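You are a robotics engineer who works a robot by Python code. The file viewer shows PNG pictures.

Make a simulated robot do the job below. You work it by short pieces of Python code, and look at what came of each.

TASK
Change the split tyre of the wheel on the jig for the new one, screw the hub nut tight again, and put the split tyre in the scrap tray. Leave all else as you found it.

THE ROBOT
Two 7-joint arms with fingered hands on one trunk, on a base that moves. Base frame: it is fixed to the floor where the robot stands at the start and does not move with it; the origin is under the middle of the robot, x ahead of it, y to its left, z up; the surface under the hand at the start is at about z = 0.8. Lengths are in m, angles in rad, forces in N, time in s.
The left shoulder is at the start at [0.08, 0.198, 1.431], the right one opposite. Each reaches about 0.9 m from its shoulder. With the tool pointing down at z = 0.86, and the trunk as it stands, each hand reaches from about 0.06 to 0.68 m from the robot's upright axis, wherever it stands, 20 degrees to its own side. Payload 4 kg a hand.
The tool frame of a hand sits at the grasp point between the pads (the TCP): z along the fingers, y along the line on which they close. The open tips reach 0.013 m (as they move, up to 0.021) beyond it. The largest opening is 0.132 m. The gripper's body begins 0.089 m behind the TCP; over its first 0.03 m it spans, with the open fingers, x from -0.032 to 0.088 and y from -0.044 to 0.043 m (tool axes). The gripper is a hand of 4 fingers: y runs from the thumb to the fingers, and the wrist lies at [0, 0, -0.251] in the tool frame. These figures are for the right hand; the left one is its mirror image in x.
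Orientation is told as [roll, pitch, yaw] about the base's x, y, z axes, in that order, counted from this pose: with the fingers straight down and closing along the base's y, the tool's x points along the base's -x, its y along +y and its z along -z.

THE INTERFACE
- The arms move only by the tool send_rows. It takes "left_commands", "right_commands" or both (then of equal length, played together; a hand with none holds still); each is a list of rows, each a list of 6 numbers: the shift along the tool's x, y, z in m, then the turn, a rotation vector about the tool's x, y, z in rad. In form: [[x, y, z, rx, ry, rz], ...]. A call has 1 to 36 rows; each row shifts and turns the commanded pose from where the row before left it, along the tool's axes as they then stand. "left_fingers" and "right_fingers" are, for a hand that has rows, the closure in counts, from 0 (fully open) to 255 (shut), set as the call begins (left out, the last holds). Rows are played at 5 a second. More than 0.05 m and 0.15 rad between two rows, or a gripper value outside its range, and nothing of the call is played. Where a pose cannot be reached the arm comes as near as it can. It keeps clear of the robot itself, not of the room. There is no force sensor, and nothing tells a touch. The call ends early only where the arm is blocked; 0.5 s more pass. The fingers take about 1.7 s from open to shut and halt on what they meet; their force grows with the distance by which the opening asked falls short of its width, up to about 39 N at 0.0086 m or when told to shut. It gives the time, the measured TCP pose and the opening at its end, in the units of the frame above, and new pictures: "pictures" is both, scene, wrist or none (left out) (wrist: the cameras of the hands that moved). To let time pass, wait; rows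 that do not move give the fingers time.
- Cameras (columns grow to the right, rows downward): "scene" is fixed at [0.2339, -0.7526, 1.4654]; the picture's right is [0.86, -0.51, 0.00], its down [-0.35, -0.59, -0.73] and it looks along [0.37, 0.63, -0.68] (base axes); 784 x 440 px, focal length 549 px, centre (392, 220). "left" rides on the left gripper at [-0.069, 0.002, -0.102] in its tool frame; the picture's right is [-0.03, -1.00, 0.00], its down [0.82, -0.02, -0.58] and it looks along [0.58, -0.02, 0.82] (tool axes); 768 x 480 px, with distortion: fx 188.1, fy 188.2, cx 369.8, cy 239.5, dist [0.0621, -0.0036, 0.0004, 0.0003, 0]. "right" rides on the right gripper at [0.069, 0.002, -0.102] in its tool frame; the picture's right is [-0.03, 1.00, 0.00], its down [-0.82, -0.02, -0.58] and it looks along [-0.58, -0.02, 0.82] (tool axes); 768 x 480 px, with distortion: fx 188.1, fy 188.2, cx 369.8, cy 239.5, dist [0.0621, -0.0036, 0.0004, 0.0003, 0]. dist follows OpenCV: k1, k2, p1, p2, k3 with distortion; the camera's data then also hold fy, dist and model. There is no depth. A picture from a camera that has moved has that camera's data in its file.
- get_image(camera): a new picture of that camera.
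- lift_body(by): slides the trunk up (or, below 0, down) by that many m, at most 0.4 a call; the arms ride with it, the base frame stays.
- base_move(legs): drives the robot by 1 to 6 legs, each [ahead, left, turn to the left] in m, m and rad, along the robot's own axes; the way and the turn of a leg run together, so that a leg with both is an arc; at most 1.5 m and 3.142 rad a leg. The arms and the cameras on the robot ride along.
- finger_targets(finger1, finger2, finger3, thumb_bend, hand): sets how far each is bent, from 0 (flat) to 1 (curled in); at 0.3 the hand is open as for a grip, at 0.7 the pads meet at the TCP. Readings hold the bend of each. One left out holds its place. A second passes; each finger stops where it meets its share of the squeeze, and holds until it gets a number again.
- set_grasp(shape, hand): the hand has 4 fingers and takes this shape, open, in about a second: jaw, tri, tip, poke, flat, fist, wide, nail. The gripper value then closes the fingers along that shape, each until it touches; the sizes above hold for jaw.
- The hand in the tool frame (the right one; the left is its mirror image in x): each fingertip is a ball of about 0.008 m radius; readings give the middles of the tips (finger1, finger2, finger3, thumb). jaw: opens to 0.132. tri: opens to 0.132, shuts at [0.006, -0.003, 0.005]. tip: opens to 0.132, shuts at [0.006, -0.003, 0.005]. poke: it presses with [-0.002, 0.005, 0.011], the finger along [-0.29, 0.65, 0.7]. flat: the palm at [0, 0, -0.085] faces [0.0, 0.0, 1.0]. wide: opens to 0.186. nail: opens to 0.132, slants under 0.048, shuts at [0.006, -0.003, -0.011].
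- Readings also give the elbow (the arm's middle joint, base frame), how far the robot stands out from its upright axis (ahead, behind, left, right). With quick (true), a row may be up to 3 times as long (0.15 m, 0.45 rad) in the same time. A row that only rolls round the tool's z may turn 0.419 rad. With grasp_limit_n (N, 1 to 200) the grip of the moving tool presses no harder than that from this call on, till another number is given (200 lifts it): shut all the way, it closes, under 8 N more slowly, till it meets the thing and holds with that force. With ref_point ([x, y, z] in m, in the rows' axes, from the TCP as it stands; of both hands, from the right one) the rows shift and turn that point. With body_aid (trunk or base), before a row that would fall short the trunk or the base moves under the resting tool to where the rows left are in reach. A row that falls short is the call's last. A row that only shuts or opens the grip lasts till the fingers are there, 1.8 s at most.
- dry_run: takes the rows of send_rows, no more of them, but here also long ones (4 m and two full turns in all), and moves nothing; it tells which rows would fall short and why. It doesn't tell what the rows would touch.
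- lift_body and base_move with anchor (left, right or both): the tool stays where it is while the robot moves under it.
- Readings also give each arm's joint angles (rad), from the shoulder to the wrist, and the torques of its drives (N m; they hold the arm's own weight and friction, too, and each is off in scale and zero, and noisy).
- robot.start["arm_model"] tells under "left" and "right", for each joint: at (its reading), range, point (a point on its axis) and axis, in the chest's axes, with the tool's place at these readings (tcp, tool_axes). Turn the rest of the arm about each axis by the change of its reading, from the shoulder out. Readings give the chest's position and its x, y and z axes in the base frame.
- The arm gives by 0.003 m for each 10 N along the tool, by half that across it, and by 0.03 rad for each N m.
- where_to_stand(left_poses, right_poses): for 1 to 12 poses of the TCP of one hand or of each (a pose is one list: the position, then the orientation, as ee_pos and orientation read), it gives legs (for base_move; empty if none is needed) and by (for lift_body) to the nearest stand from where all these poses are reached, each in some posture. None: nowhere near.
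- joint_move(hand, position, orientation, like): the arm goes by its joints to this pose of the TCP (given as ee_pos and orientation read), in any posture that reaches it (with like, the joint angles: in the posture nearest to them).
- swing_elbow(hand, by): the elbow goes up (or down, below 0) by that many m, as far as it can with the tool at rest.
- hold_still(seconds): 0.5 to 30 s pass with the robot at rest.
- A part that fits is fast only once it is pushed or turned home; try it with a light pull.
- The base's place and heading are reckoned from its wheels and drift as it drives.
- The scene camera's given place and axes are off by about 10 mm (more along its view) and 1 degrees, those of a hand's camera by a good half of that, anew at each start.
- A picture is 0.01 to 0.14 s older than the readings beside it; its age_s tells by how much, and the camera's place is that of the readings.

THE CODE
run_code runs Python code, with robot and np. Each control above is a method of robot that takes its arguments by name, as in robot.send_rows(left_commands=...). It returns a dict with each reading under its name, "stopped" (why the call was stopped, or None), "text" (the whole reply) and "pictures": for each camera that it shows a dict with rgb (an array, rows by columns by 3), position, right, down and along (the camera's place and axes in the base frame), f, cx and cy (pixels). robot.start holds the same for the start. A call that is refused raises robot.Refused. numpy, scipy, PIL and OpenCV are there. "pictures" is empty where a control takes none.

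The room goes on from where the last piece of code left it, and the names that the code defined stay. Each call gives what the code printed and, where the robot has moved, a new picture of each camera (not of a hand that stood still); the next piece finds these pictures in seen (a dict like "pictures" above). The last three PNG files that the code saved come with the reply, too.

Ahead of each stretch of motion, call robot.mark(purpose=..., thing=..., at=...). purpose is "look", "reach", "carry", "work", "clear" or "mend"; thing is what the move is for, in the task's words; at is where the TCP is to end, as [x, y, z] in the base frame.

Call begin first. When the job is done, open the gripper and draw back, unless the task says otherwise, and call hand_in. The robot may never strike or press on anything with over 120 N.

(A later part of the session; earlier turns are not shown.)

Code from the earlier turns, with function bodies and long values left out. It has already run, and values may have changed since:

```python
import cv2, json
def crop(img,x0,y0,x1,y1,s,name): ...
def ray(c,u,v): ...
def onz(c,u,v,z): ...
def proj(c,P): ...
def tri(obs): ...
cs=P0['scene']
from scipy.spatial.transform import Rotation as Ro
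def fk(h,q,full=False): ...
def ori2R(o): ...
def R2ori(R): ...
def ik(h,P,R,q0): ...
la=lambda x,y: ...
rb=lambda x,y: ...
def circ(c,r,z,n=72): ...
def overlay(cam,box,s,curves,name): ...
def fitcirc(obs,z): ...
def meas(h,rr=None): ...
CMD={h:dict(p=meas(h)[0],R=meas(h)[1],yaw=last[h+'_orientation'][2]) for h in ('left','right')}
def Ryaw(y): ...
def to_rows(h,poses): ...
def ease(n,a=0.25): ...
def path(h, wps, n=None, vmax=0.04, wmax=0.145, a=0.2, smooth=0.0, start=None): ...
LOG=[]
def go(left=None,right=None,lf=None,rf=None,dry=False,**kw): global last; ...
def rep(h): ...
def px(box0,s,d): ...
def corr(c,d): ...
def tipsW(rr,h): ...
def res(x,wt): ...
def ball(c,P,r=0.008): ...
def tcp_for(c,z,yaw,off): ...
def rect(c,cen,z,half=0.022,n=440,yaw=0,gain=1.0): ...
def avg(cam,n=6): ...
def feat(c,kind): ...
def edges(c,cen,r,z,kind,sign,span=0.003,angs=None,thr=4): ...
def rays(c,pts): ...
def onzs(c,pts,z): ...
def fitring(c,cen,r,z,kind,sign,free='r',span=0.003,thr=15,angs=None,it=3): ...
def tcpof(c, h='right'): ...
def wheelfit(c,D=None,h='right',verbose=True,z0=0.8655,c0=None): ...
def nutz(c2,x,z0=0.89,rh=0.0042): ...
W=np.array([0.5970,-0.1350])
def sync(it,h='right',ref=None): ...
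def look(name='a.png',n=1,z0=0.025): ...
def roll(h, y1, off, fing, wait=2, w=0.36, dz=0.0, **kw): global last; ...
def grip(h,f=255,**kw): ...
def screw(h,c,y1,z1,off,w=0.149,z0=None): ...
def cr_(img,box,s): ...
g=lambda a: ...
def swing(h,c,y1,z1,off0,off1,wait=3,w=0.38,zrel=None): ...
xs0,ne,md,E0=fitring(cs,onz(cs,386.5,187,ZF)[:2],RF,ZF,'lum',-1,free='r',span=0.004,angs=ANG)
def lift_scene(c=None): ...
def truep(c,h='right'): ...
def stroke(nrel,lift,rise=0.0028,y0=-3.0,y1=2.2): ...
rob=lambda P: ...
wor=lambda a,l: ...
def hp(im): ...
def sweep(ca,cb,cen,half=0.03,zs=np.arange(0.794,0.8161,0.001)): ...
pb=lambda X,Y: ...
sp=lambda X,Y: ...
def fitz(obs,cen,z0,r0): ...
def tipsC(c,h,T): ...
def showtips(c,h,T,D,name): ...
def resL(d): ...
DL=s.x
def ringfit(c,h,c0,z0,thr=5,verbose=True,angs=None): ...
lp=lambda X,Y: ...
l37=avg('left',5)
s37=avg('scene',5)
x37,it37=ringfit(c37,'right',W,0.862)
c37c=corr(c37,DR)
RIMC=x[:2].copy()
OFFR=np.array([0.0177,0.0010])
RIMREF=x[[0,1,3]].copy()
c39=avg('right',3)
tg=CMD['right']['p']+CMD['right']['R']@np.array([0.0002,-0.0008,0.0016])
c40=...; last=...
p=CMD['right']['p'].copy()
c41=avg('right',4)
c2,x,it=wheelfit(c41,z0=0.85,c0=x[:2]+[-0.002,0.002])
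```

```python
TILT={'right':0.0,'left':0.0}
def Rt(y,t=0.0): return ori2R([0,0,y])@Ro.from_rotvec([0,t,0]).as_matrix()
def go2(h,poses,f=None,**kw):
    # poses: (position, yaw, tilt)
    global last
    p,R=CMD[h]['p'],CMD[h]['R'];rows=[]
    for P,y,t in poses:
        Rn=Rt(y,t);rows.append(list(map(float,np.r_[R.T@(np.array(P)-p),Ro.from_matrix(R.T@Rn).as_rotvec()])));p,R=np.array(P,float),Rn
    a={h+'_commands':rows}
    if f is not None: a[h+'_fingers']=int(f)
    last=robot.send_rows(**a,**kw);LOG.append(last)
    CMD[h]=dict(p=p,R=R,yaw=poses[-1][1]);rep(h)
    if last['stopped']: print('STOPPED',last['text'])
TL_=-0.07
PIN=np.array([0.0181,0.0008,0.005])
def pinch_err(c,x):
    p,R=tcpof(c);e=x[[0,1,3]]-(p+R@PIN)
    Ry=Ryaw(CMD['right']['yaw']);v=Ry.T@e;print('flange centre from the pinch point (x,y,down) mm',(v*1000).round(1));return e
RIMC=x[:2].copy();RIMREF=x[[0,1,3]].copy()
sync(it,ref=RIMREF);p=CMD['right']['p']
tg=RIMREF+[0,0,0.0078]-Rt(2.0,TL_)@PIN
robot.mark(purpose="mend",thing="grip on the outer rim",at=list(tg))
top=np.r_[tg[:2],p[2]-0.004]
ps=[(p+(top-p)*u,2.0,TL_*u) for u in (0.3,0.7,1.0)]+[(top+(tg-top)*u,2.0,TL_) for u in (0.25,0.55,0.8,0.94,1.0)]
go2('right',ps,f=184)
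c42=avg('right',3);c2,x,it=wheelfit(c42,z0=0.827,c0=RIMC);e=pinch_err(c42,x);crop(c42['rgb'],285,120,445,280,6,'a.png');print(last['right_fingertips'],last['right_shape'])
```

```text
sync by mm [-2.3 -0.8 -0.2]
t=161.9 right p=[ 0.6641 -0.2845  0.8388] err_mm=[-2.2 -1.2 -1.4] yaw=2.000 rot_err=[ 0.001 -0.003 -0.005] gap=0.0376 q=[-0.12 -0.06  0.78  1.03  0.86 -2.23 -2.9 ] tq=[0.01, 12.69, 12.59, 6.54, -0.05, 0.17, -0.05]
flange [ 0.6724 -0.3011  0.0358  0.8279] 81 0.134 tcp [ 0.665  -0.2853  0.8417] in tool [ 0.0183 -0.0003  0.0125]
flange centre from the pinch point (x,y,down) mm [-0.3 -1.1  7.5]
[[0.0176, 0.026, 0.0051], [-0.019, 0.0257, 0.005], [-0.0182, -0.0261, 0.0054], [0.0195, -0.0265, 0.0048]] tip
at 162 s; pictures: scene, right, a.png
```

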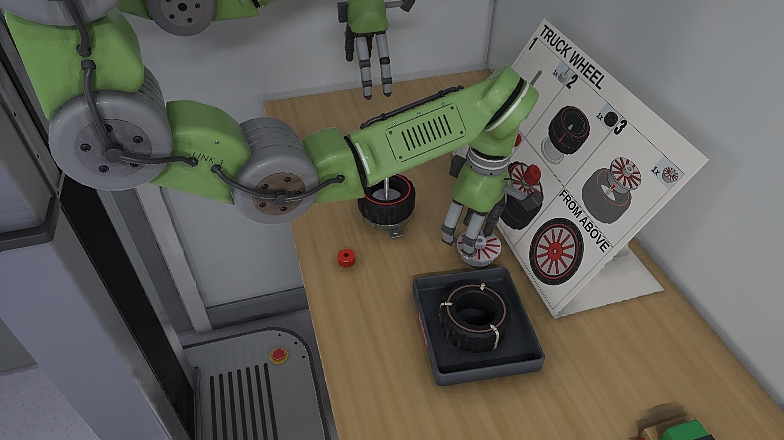

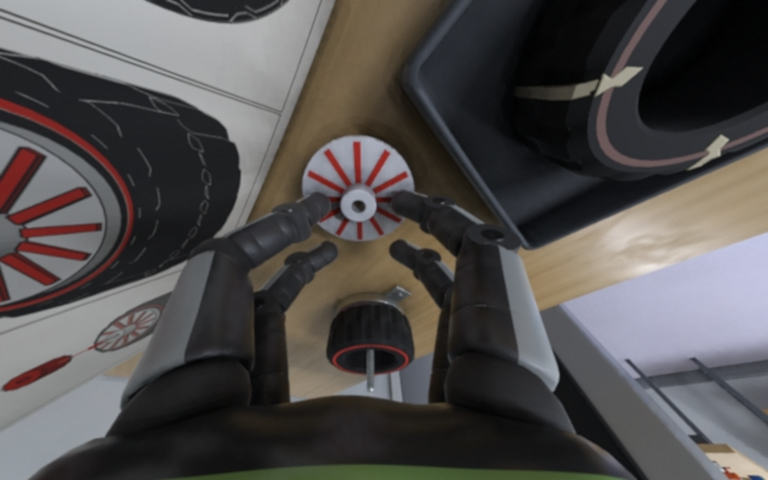

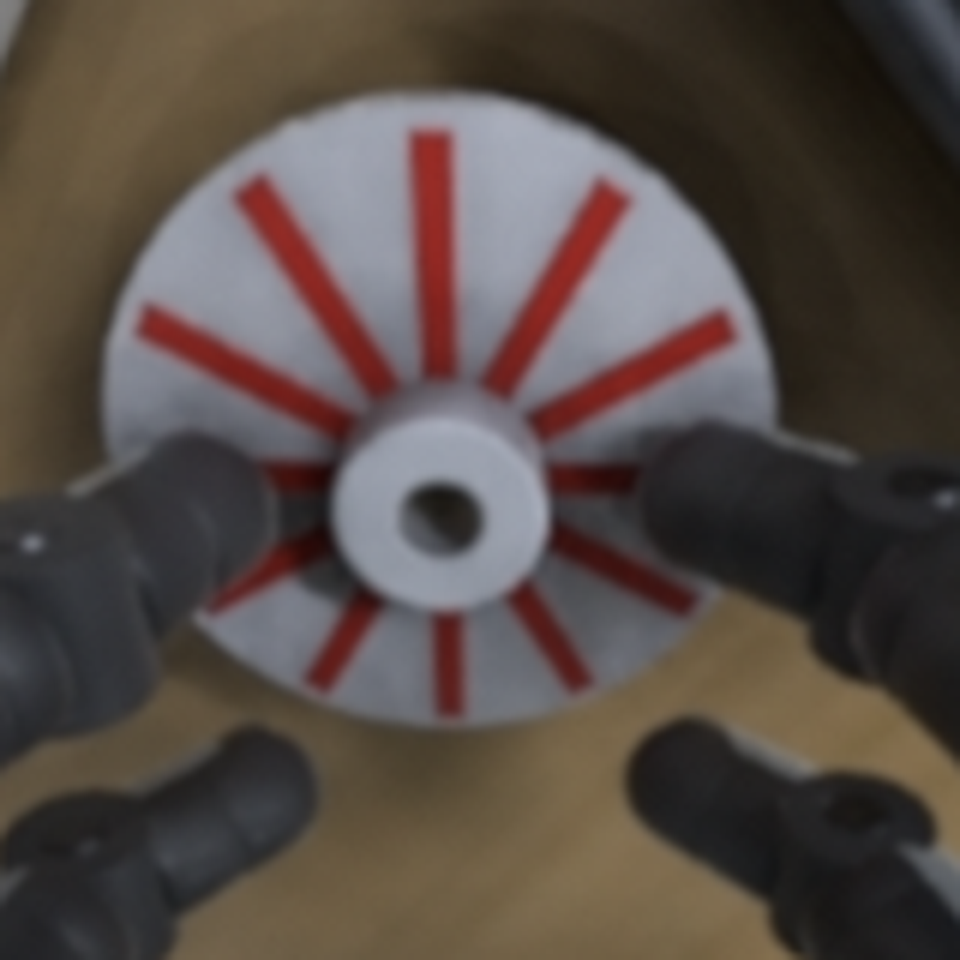

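```python
hold=[(CMD['right']['p'].copy(),2.0,TL_)]
go2('right',hold*8,f=255,grasp_limit_n=6)
c43=avg('right',3);c2,x,it=wheelfit(c43,z0=0.827,c0=RIMC);e=pinch_err(c43,x);crop(c43['rgb'],285,120,445,280,6,'a.png');print(last['right_fingertips'],last['right_bend'])
```

```text
t=164.5 right p=[ 0.6641 -0.2844  0.8388] err_mm=[-2.2 -1.1 -1.4] yaw=2.000 rot_err=[ 0.001 -0.003 -0.005] gap=0.0111 q=[-0.12 -0.06  0.78  1.03  0.86 -2.23 -2.9 ] tq=[0.02, 11.87, 12.34, 6.12, -0.03, 0.06, -0.04]
flange [ 0.6715 -0.3013  0.0358  0.8278] 77 0.148 tcp [ 0.665  -0.2852  0.8417] in tool [0.0183 0.0007 0.0126]
flange centre from the pinch point (x,y,down) mm [-0.3 -0.1  7.6]
[[0.0181, 0.0158, 0.0056], [-0.0183, 0.0056, 0.0047], [-0.018, -0.0066, 0.0051], [0.019, -0.0172, 0.0048]] [0.66, 0.71, 0.71, 0.64]
at 165 s; pictures: scene, right, a.png
```

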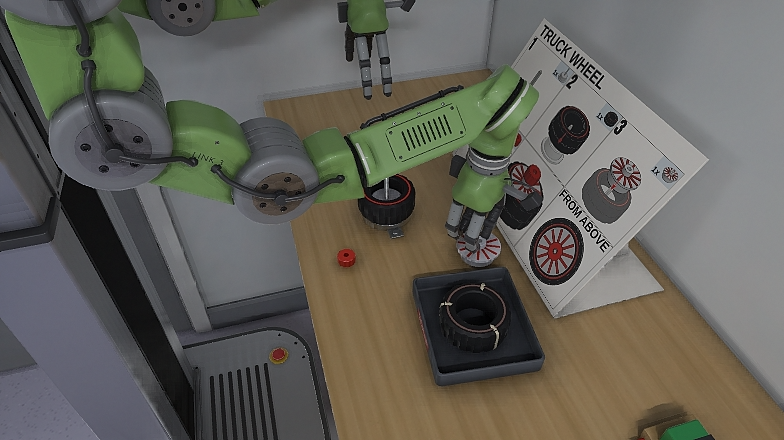

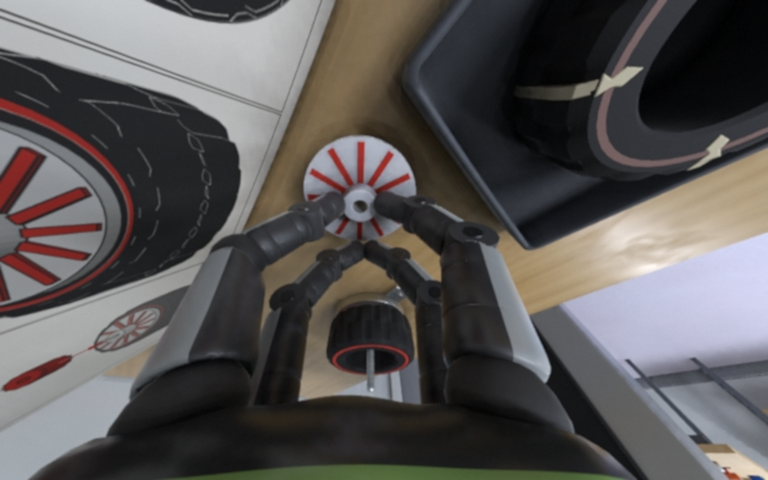

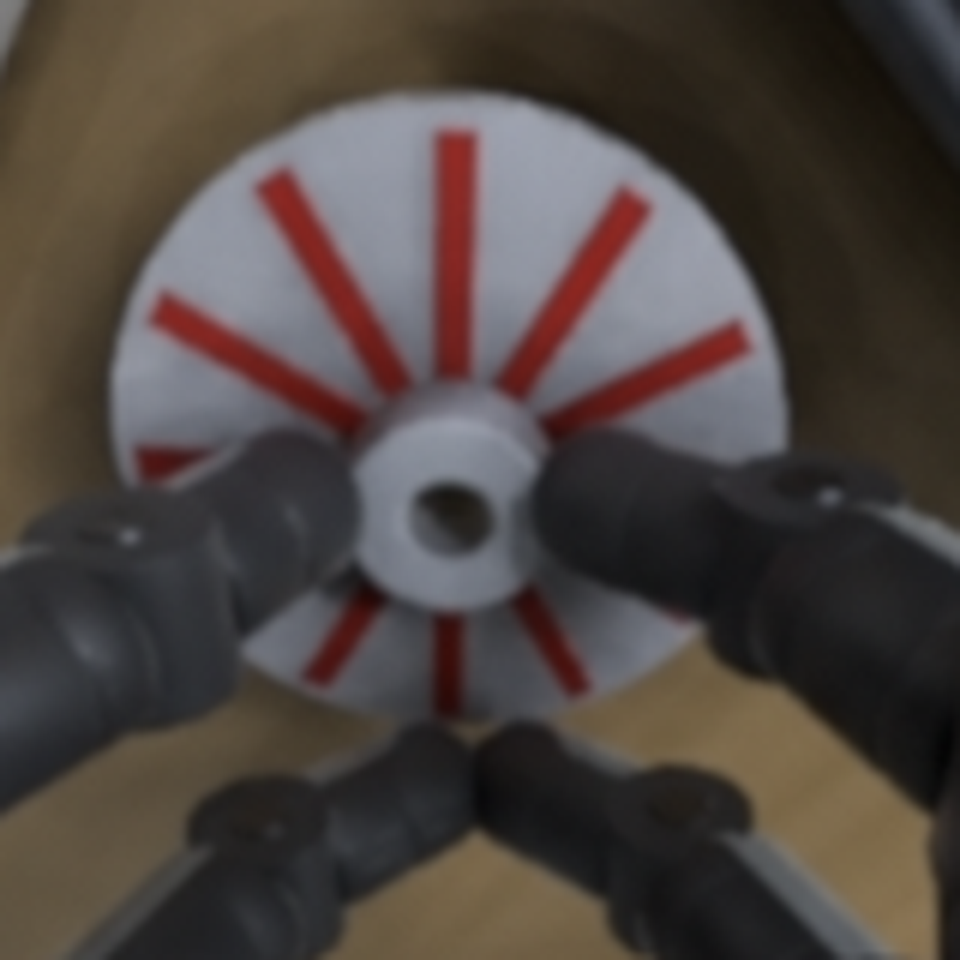

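```python
p=CMD['right']['p'].copy()
robot.mark(purpose="carry",thing="outer rim onto the stud",at=[0.587,-0.12,0.878])
go2('right',hold*3+[(p+[0,0,d],2.0,TL_) for d in (0.001,0.003,0.006,0.010,0.013,0.015)],f=255,grasp_limit_n=14)
c44=avg('right',3);c2,x,it=wheelfit(c44,z0=0.841,c0=x[:2]);e=pinch_err(c44,x);crop(c44['rgb'],285,120,445,280,6,'a.png');print(last['right_fingertips'],last['right_bend'])
crop(avg('scene',3)['rgb'],430,180,530,290,8,'b.png')
```

```text
t=166.6 right p=[ 0.6641 -0.2845  0.8544] err_mm=[-2.2 -1.2 -0.8] yaw=2.000 rot_err=[ 0.001 -0.003 -0.005] gap=0.0113 q=[-0.12 -0.08  0.83  1.03  0.89 -2.28 -2.86] tq=[-0.32, 12.06, 12.83, 6.51, 0.06, 0.03, -0.03]
flange [ 0.6728 -0.3006  0.0358  0.8407] 69 0.143 tcp [ 0.6662 -0.2843  0.8549] in tool [0.0186 0.0008 0.0129]
flange centre from the pinch point (x,y,down) mm [-0.1 -0.   7.9]
[[0.018, 0.0137, 0.0042], [-0.0183, 0.0052, 0.0044], [-0.0181, -0.0046, 0.0051], [0.0191, -0.0156, 0.0034]] [0.67, 0.71, 0.71, 0.64]
at 167 s; pictures: scene, right, a.png, b.png
```

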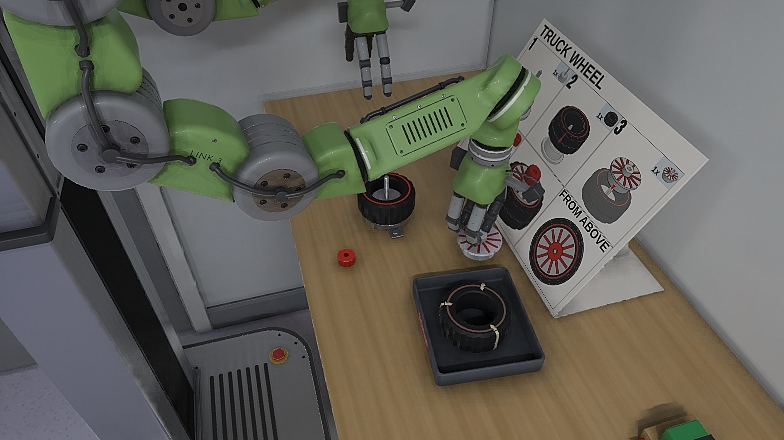

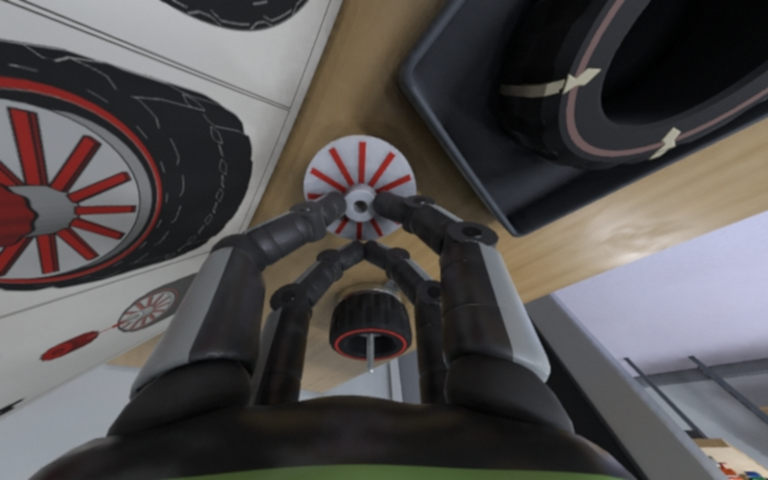

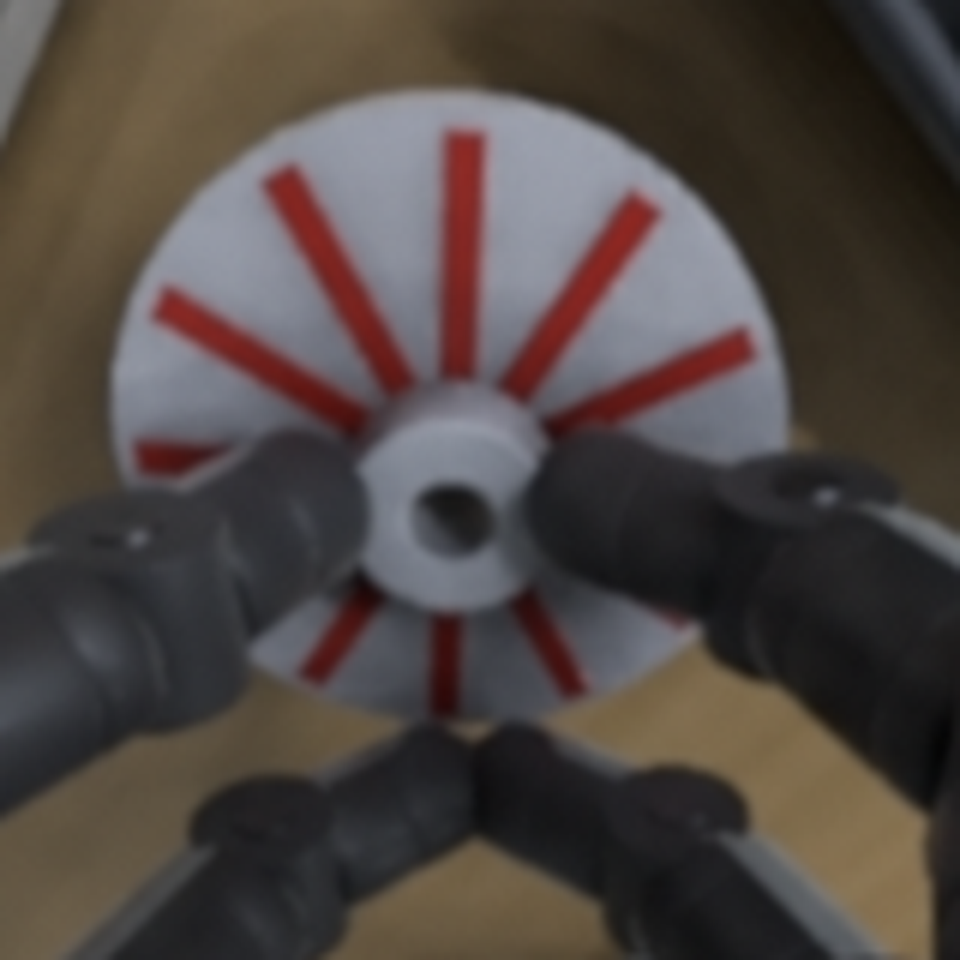

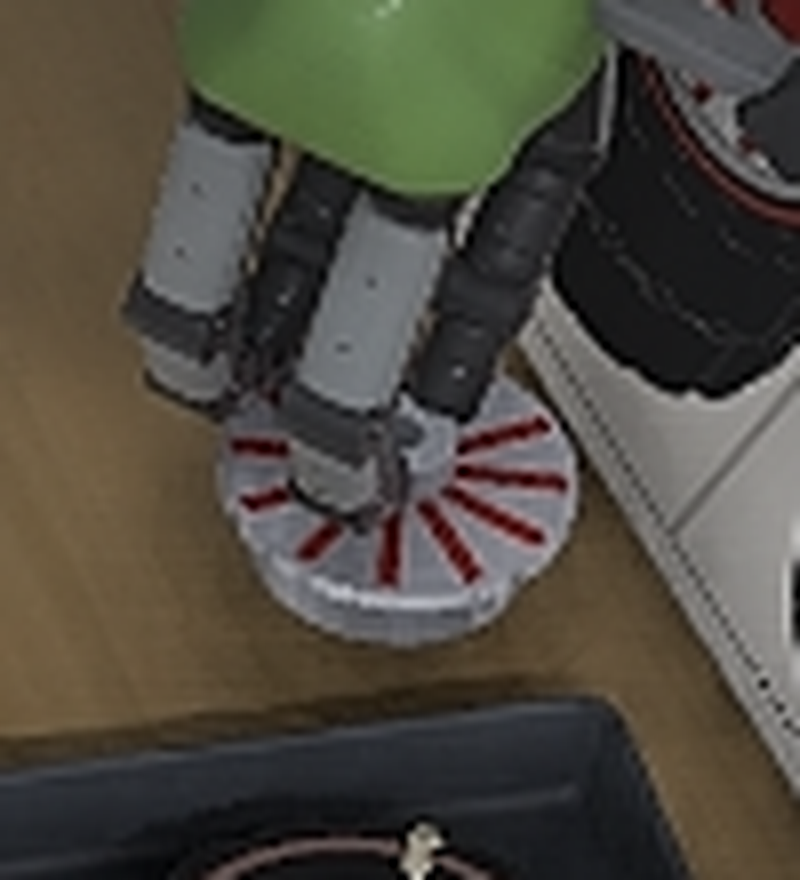

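```python
RIN=it.copy()
CMD['right']['p']=truep(c44);p=CMD['right']['p']
WS=np.array([0.5964,-0.1355])
tg=np.r_[WS,0.914]-Rt(2.0,TL_)@RIN
robot.mark(purpose="carry",thing="outer rim onto the stud",at=[tg[0],tg[1],0.878])
d=(tg-p);d[2]=0
ps=path('right',[(*(p+0.15*d+[0,0,0.02]),2.0),(*(p+0.4*d)[:2],0.932,2.0),(tg[0],tg[1],0.936,2.0),(*tg,2.0)],vmax=0.016,smooth=0.025,a=0.25)
ps=[(P,y,TL_) for P,y in ps];print(len(ps),[(np.linalg.norm((P+Rt(2.0,TL_)@RIN)[:2]-WS).round(3),(P[2]-0.036).round(3)) for P,y,t in ps])
def rimdiff(a,b):
    A=cv2.GaussianBlur(feat(a,'red')[140:195,320:400].astype(np.float32),(0,0),1);B=cv2.GaussianBlur(feat(b,'red')[140:195,320:400].astype(np.float32),(0,0),1)
    M=np.eye(2,3,dtype=np.float32);cc,M=cv2.findTransformECC(np.clip(A-25,0,None),np.clip(B-25,0,None),M,cv2.MOTION_TRANSLATION);return round(cc,3),M[:,2]
go2('right',ps[:4],pictures='wrist');cc,sh=rimdiff(c44,last['pictures']['right']);print(cc,sh,last['right_fingertips'])
assert cc>0.9 and np.abs(sh).max()<1.0
go2('right',ps[4:])
c45=avg('right',5);l45=avg('left',5);s45=avg('scene',5);print(rimdiff(c44,c45),last['right_fingertips'])
crop(c45['rgb'],285,90,445,260,6,'a.png');crop(l45['rgb'],560,150,768,310,6,'b.png');crop(s45['rgb'],345,130,430,245,9,'c.png')
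```

```text
17 [(np.float64(0.178), np.float64(0.821)), (np.float64(0.172), np.float64(0.826)), (np.float64(0.163), np.float64(0.833)), (np.float64(0.152), np.float64(0.843)), (np.float64(0.142), np.float64(0.855)), (np.float64(0.132), np.float64(0.867)), (np.float64(0.122), np.float64(0.879)), (np.float64(0.11), np.float64(0.889)), (np.float64(0.096), np.float64(0.895)), (np.float64(0.08), np.float64(0.897)), (np.float64(0.065), np.float64(0.898)), (np.float64(0.049), np.float64(0.898)), (np.float64(0.034), np.float64(0.899)), (np.float64(0.019), np.float64(0.899)), (np.float64(0.007), np.float64(0.899)), (np.float64(0.0), np.float64(0.896)), (np.float64(0.0), np.float64(0.892))]
t=167.8 right p=[ 0.6511 -0.2568  0.8797] err_mm=[-1.7  0.5  0.5] yaw=2.000 rot_err=[ 0.    -0.003 -0.006] gap=0.0113 q=[-0.18 -0.18  0.95  1.07  0.96 -2.38 -2.73] tq=[0.32, 11.77, 12.57, 6.36, 0.13, 0.04, 0.0]
0.999 [-0.0074 -0.026 ] [[0.018, 0.0137, 0.0042], [-0.0183, 0.0052, 0.0044], [-0.0181, -0.0046, 0.0051], [0.0191, -0.0156, 0.0034]]
t=170.7 right p=[ 0.5895 -0.1192  0.9284] err_mm=[-0.3 -0.1  0.3] yaw=2.000 rot_err=[-0.    -0.001 -0.004] gap=0.0113 q=[-0.55 -0.47  1.28  1.11  1.04 -2.48 -2.28] tq=[-0.01, 8.79, 12.94, 6.68, -0.01, 0.23, -0.04]
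(0.985, array([-0.2435, -0.2008], dtype=float32)) [[0.018, 0.0137, 0.0042], [-0.0183, 0.0052, 0.0044], [-0.0181, -0.0046, 0.0051], [0.0191, -0.0156, 0.0034]]
at 171 s; pictures: scene, right, a.png, b.png, c.png
```

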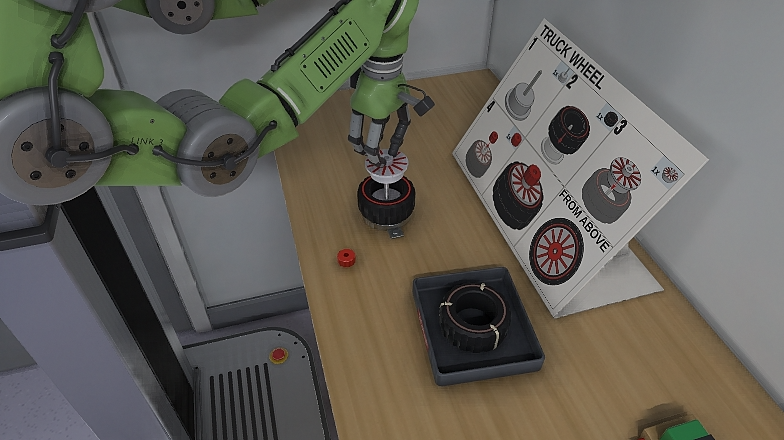

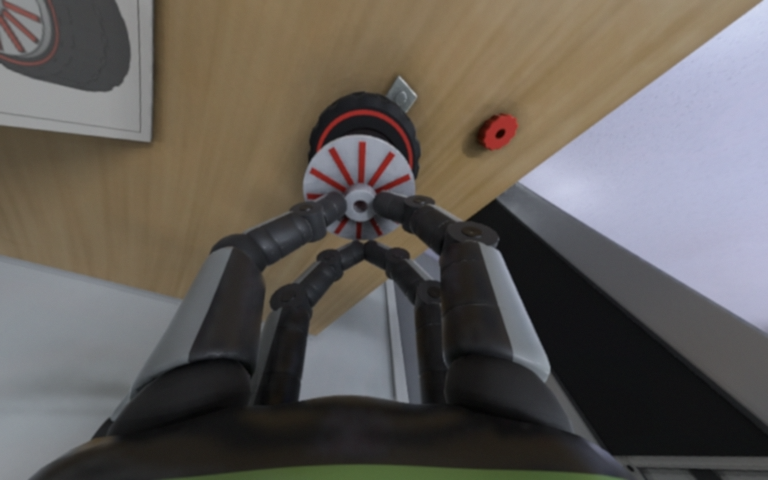

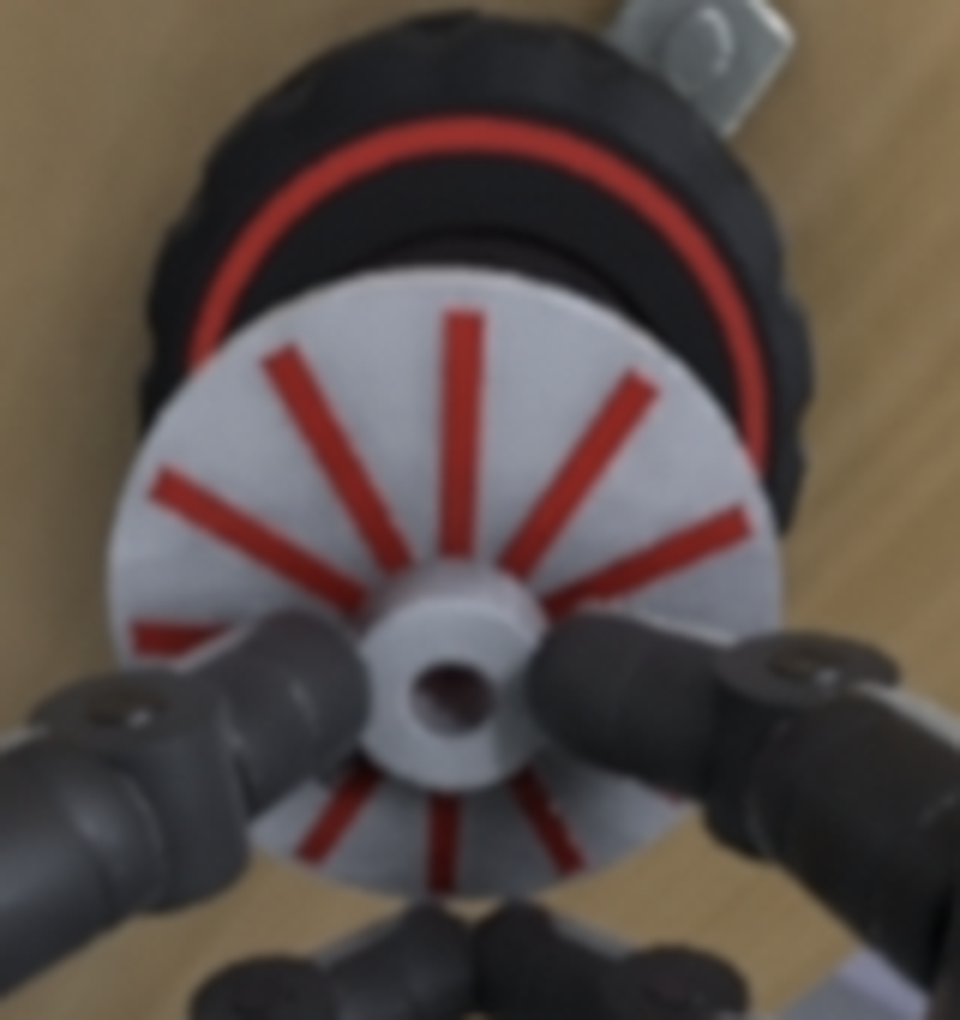

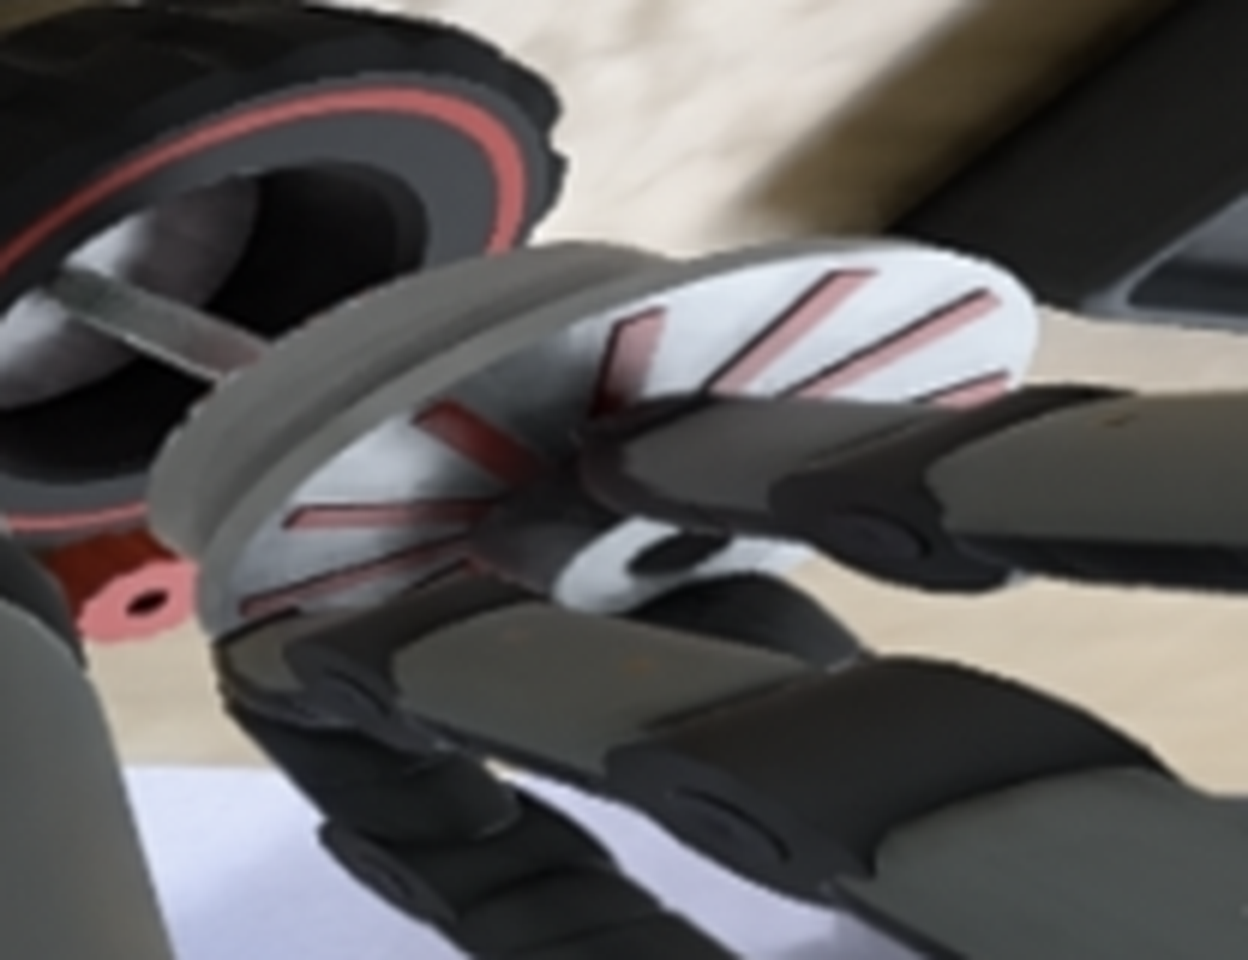

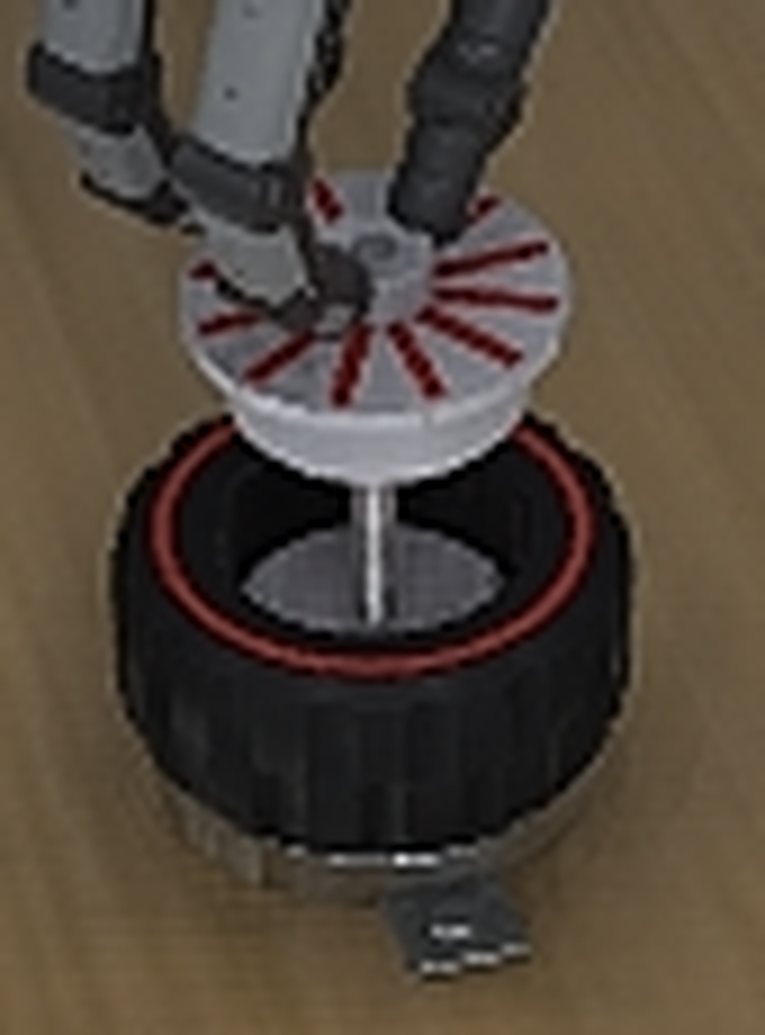

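```python
def arc(c,cen,a0,a1):  # angles around the direction from cen to the camera
    d=np.array(c['position'])[:2]-cen;return np.arctan2(d[1],d[0])+np.radians(np.linspace(a0,a1,60))
# stud top against the ring, in three cameras
xl,_=ringfit(l37,'left',W,0.862);l37c=corr(l37,DL)
xsr=[fitring(s37,xs0[:2],r,0.862,'red',sg,span=0.004,thr=3)[0] for r,sg in ((0.042,-1),(0.037,1))];print(xsr)
xsr=np.mean(xsr,0)
for h in (0.022,0.024,0.026):
    print(h,'R',((onz(c37c,285+519/6-.5,90+548/6-.5,x37[2]+h)[:2]-x37[:2])*1000).round(1),
      'L',((onz(l37c,560+345/6-.5,160+343/6-.5,xl[2]+h)[:2]-xl[:2])*1000).round(1),
      'S',((onz(cs,345+372/9-.5,130+418/9-.5,0.862+h)[:2]-xsr[:2])*1000).round(1))
xr,_=ringfit(c45,'right',W,0.862,angs=arc(c45,W,-75,75))
c2,xf,it=wheelfit(c45,z0=0.914)
print('R: flange - ring',((xf[[0,1,3]]-xr)*1000).round(1))
l45c=corr(l45,DL);lp=lambda X,Y:(l45c,560+X/6-.5,150+Y/6-.5)
low=[lp(*p) for p in [(160,540),(150,480),(190,410),(270,345),(370,292),(470,257),(570,241),(630,246)]]
top=[lp(*p) for p in [(222,600),(260,520),(330,452),(430,392),(560,328),(700,278),(830,250),(930,248),(1010,275),(1038,330),(1020,380)]]
for h in (0.024,0.027,0.030,0.033): c,r,sd=fitcirc(low,xl[2]+h);print('L low',h,((c-xl[:2])*1000).round(1),round(r,4),round(sd*1000,2))
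for h in (0.049,0.052,0.055): c,r,sd=fitcirc(top,xl[2]+h);print('L top',h,((c-xl[:2])*1000).round(1),round(r,4),round(sd*1000,2))
sp=lambda X,Y:(cs,345+X/9-.5,130+Y/9-.5)
low=[sp(*p) for p in [(233,418),(260,452),(310,478),(375,486),(440,478),(495,450),(524,415)]]
top=[sp(*p) for p in [(179,292),(200,352),(270,398),(375,415),(470,398),(545,352),(571,290),(545,222),(490,187),(370,170)]]
for h in (0.027,0.030,0.033): c,r,sd=fitcirc(low,0.862+h);print('S low',h,((c-xsr[:2])*1000).round(1),round(r,4),round(sd*1000,2))
for h in (0.049,0.052,0.055): c,r,sd=fitcirc(top,0.862+h);print('S top',h,((c-xsr[:2])*1000).round(1),round(r,4),round(sd*1000,2))
```

```text
left ring [ 0.5975 -0.1334  0.8601] 97 99 0.295 tcp [0.6857 0.0857 0.9516] in tool [ 0.027  -0.2346  0.0917]
[array([ 0.5959, -0.128 ,  0.0424,  0.862 ]), array([ 0.596 , -0.1275,  0.0375,  0.862 ])]
0.022 R [0.5 0.4] L [-2.2 -4.3] S [2.9 4.6]
0.024 R [ 0.9 -0.1] L [-0.4 -1.9] S [1.6 2.5]
0.026 R [ 1.3 -0.6] L [1.3 0.5] S [0.4 0.3]
right ring [ 0.5943 -0.1346  0.8623] 59 59 0.097 tcp [ 0.5891 -0.1174  0.9302] in tool [0.0225 0.0024 0.0664]
flange [ 0.5959 -0.1337  0.0358  0.9148] 62 0.133 tcp [ 0.5891 -0.1174  0.9302] in tool [0.0187 0.0005 0.0141]
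R: flange - ring [ 1.6  0.8 52.5]
L low 0.024 [-5.9 -9.4] 0.0294 0.29
L low 0.027 [-3.2 -5.7] 0.0288 0.29
L low 0.03 [-0.4 -1.9] 0.0283 0.28
L low 0.033 [2.3 1.8] 0.0278 0.28
L top 0.049 [-5.3 -7.3] 0.0377 0.41
L top 0.052 [-2.1 -2.9] 0.037 0.4
L top 0.055 [1.1 1.4] 0.0362 0.39
S low 0.027 [4.7 5.6] 0.0281 0.15
S low 0.03 [2.8 2.3] 0.028 0.15
S low 0.033 [ 0.9 -0.9] 0.0278 0.15
S top 0.049 [6.  8.3] 0.0371 0.62
S top 0.052 [4.  4.9] 0.0369 0.61
S top 0.055 [2.  1.4] 0.0367 0.61
at 171 s; pictures: none, as the robot has not moved
```

```python
ST=np.array([0.0010,0.0001])
def rimoff(c):
    xr,_=ringfit(c,'right',W,0.862,angs=arc(c,W,-75,75),verbose=False)
    c2,xf,it=wheelfit(c,z0=CMD['right']['p'][2]-0.014,verbose=False)
    d=xf[[0,1,3]]-xr;print('flange - stud mm',((d-np.r_[ST,0])*1000).round(1),'in tool',it,'shift',rimdiff(c45,c));return d-np.r_[ST,0]
p=CMD['right']['p']+[-0.0005,-0.0005,0]
go2('right',[(p+[0,0,-d],2.0,TL_) for d in (0.002,0.004)])
c46=avg('right',3);d=rimoff(c46)
if np.linalg.norm(d[:2])<0.0013:
    p=CMD['right']['p']-np.r_[d[:2]*0.6,0]
    go2('right',[(p+[0,0,-k],2.0,TL_) for k in (0.0015,0.003,0.0045,0.006)])
    c46=avg('right',3);d=rimoff(c46)
crop(c46['rgb'],285,90,445,260,6,'a.png');crop(avg('scene',3)['rgb'],345,130,430,245,9,'c.png')
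```

```text
t=171.5 right p=[ 0.5886 -0.1199  0.9246] err_mm=[-0.7 -0.3  0.5] yaw=2.000 rot_err=[ 0.001 -0.004 -0.007] gap=0.0113 q=[-0.55 -0.47  1.26  1.12  1.03 -2.47 -2.3 ] tq=[-0.24, 9.37, 12.86, 6.36, -0.03, 0.14, -0.05]
flange - stud mm [ 0.4 -1.3 50.7] in tool [0.019  0.0009 0.0109] shift (0.999, array([-0.0402, -0.0371], dtype=float32))
at 172 s; pictures: scene, right, a.png, c.png
```

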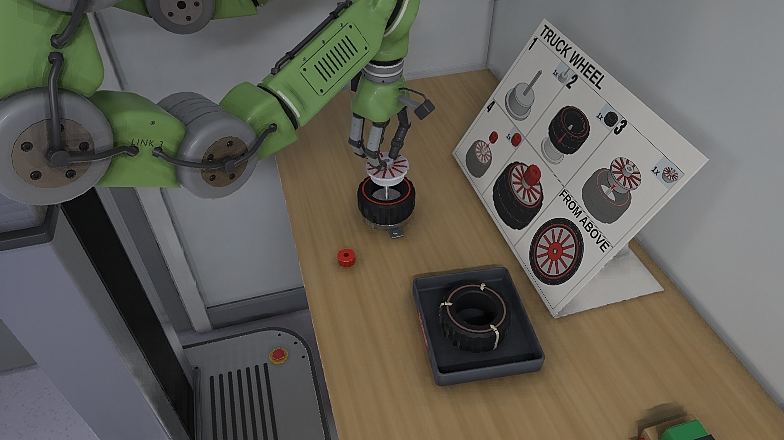

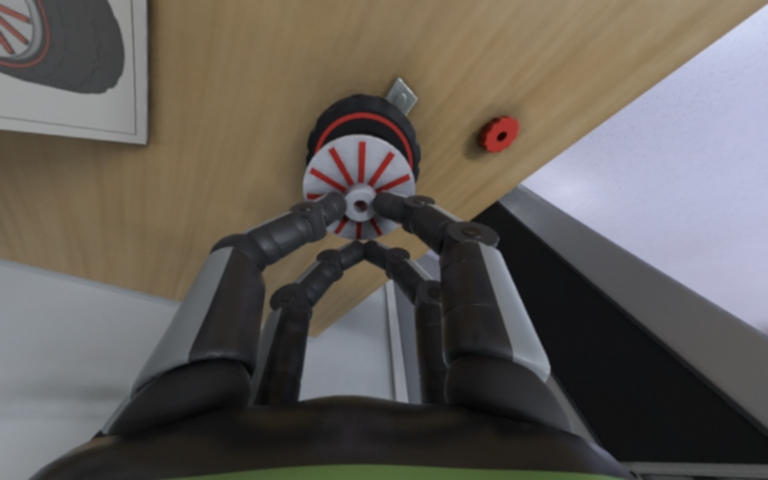

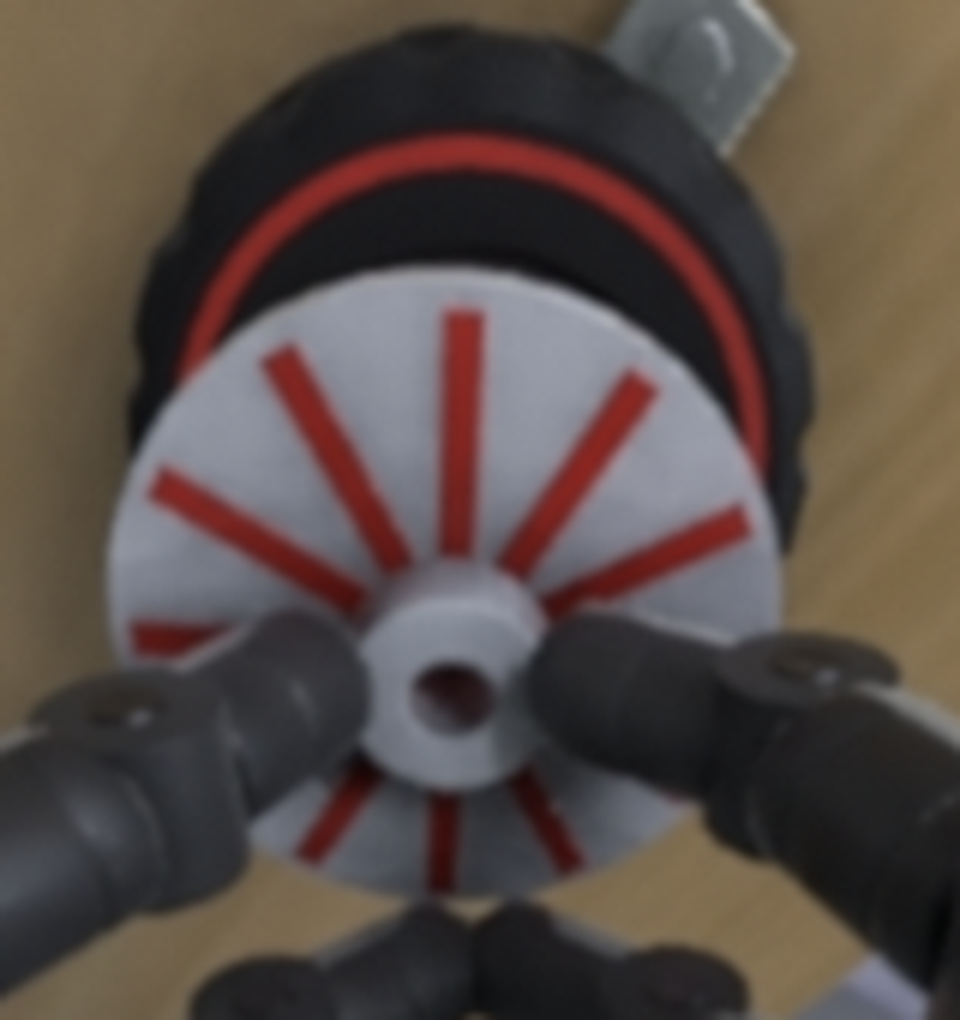

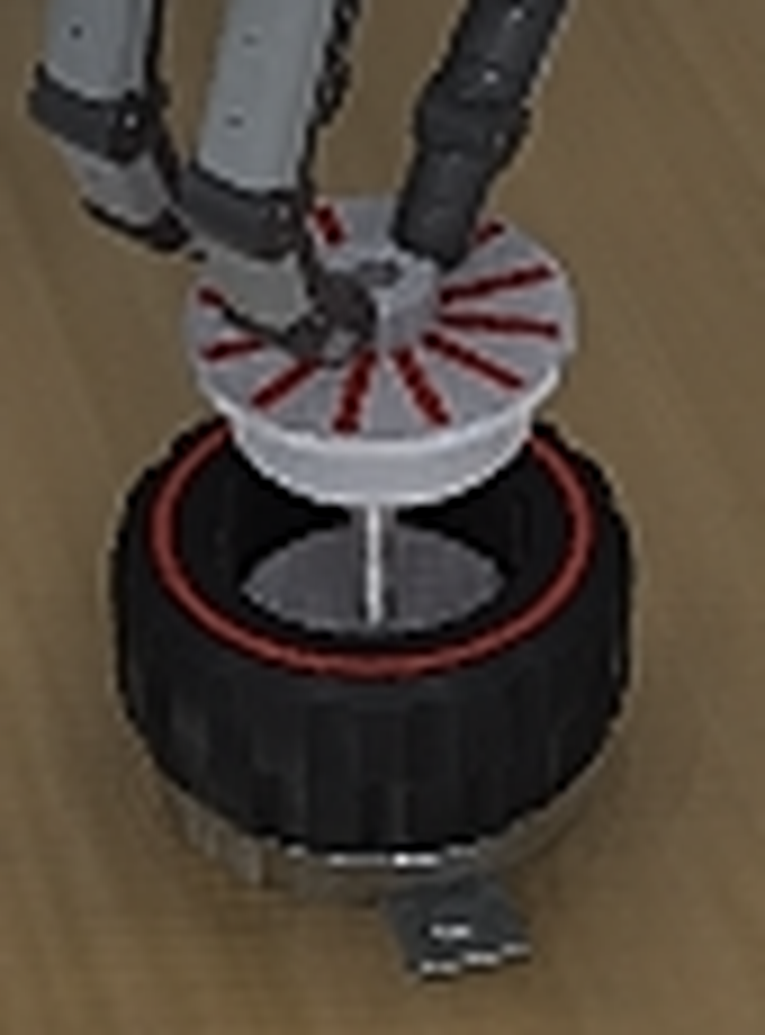

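```python
_,it45=ringfit(c45,'right',W,0.862,angs=arc(c45,W,-70,70))
def rimoff(c,lim=70):
    _,i2=ringfit(c,'right',W,0.862,angs=arc(c,W,-lim,lim),verbose=False)
    d=np.array([0.0005,0.0004,0.0065])-Rt(2.0,TL_)@(i2-it45);print('bore - stud tip mm',(d*1000).round(1),'shift in hand',rimdiff(c45,c));return d
d=rimoff(c46)
```

```text
right ring [ 0.5943 -0.1346  0.8625] 60 60 0.09 tcp [ 0.5891 -0.1174  0.9302] in tool [0.0225 0.0024 0.0663]
bore - stud tip mm [ 0.4 -0.9  1.8] shift in hand (0.999, array([-0.0402, -0.0371], dtype=float32))
at 172 s; pictures: none, as the robot has not moved
```

```python
p=CMD['right']['p']+[-0.0003,0.0007,0]
go2('right',[(p+[0,0,-k],2.0,TL_) for k in (0.001,0.0025,0.0045,0.0065)])
c47=avg('right',3);d=rimoff(c47,65)
crop(c47['rgb'],285,90,445,260,6,'a.png');crop(avg('scene',3)['rgb'],345,130,430,245,9,'c.png')
```

```text
t=172.6 right p=[ 0.5877 -0.1203  0.9189] err_mm=[-1.3 -1.4  1.3] yaw=2.000 rot_err=[-0.    -0.002 -0.008] gap=0.0113 q=[-0.55 -0.47  1.24  1.13  1.02 -2.45 -2.31] tq=[-0.25, 8.53, 12.71, 6.56, -0.04, 0.2, -0.12]
bore - stud tip mm [-0.7 -1.  -3.4] shift in hand (0.988, array([-0.0897, -0.0743], dtype=float32))
at 173 s; pictures: scene, right, a.png, c.png
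```

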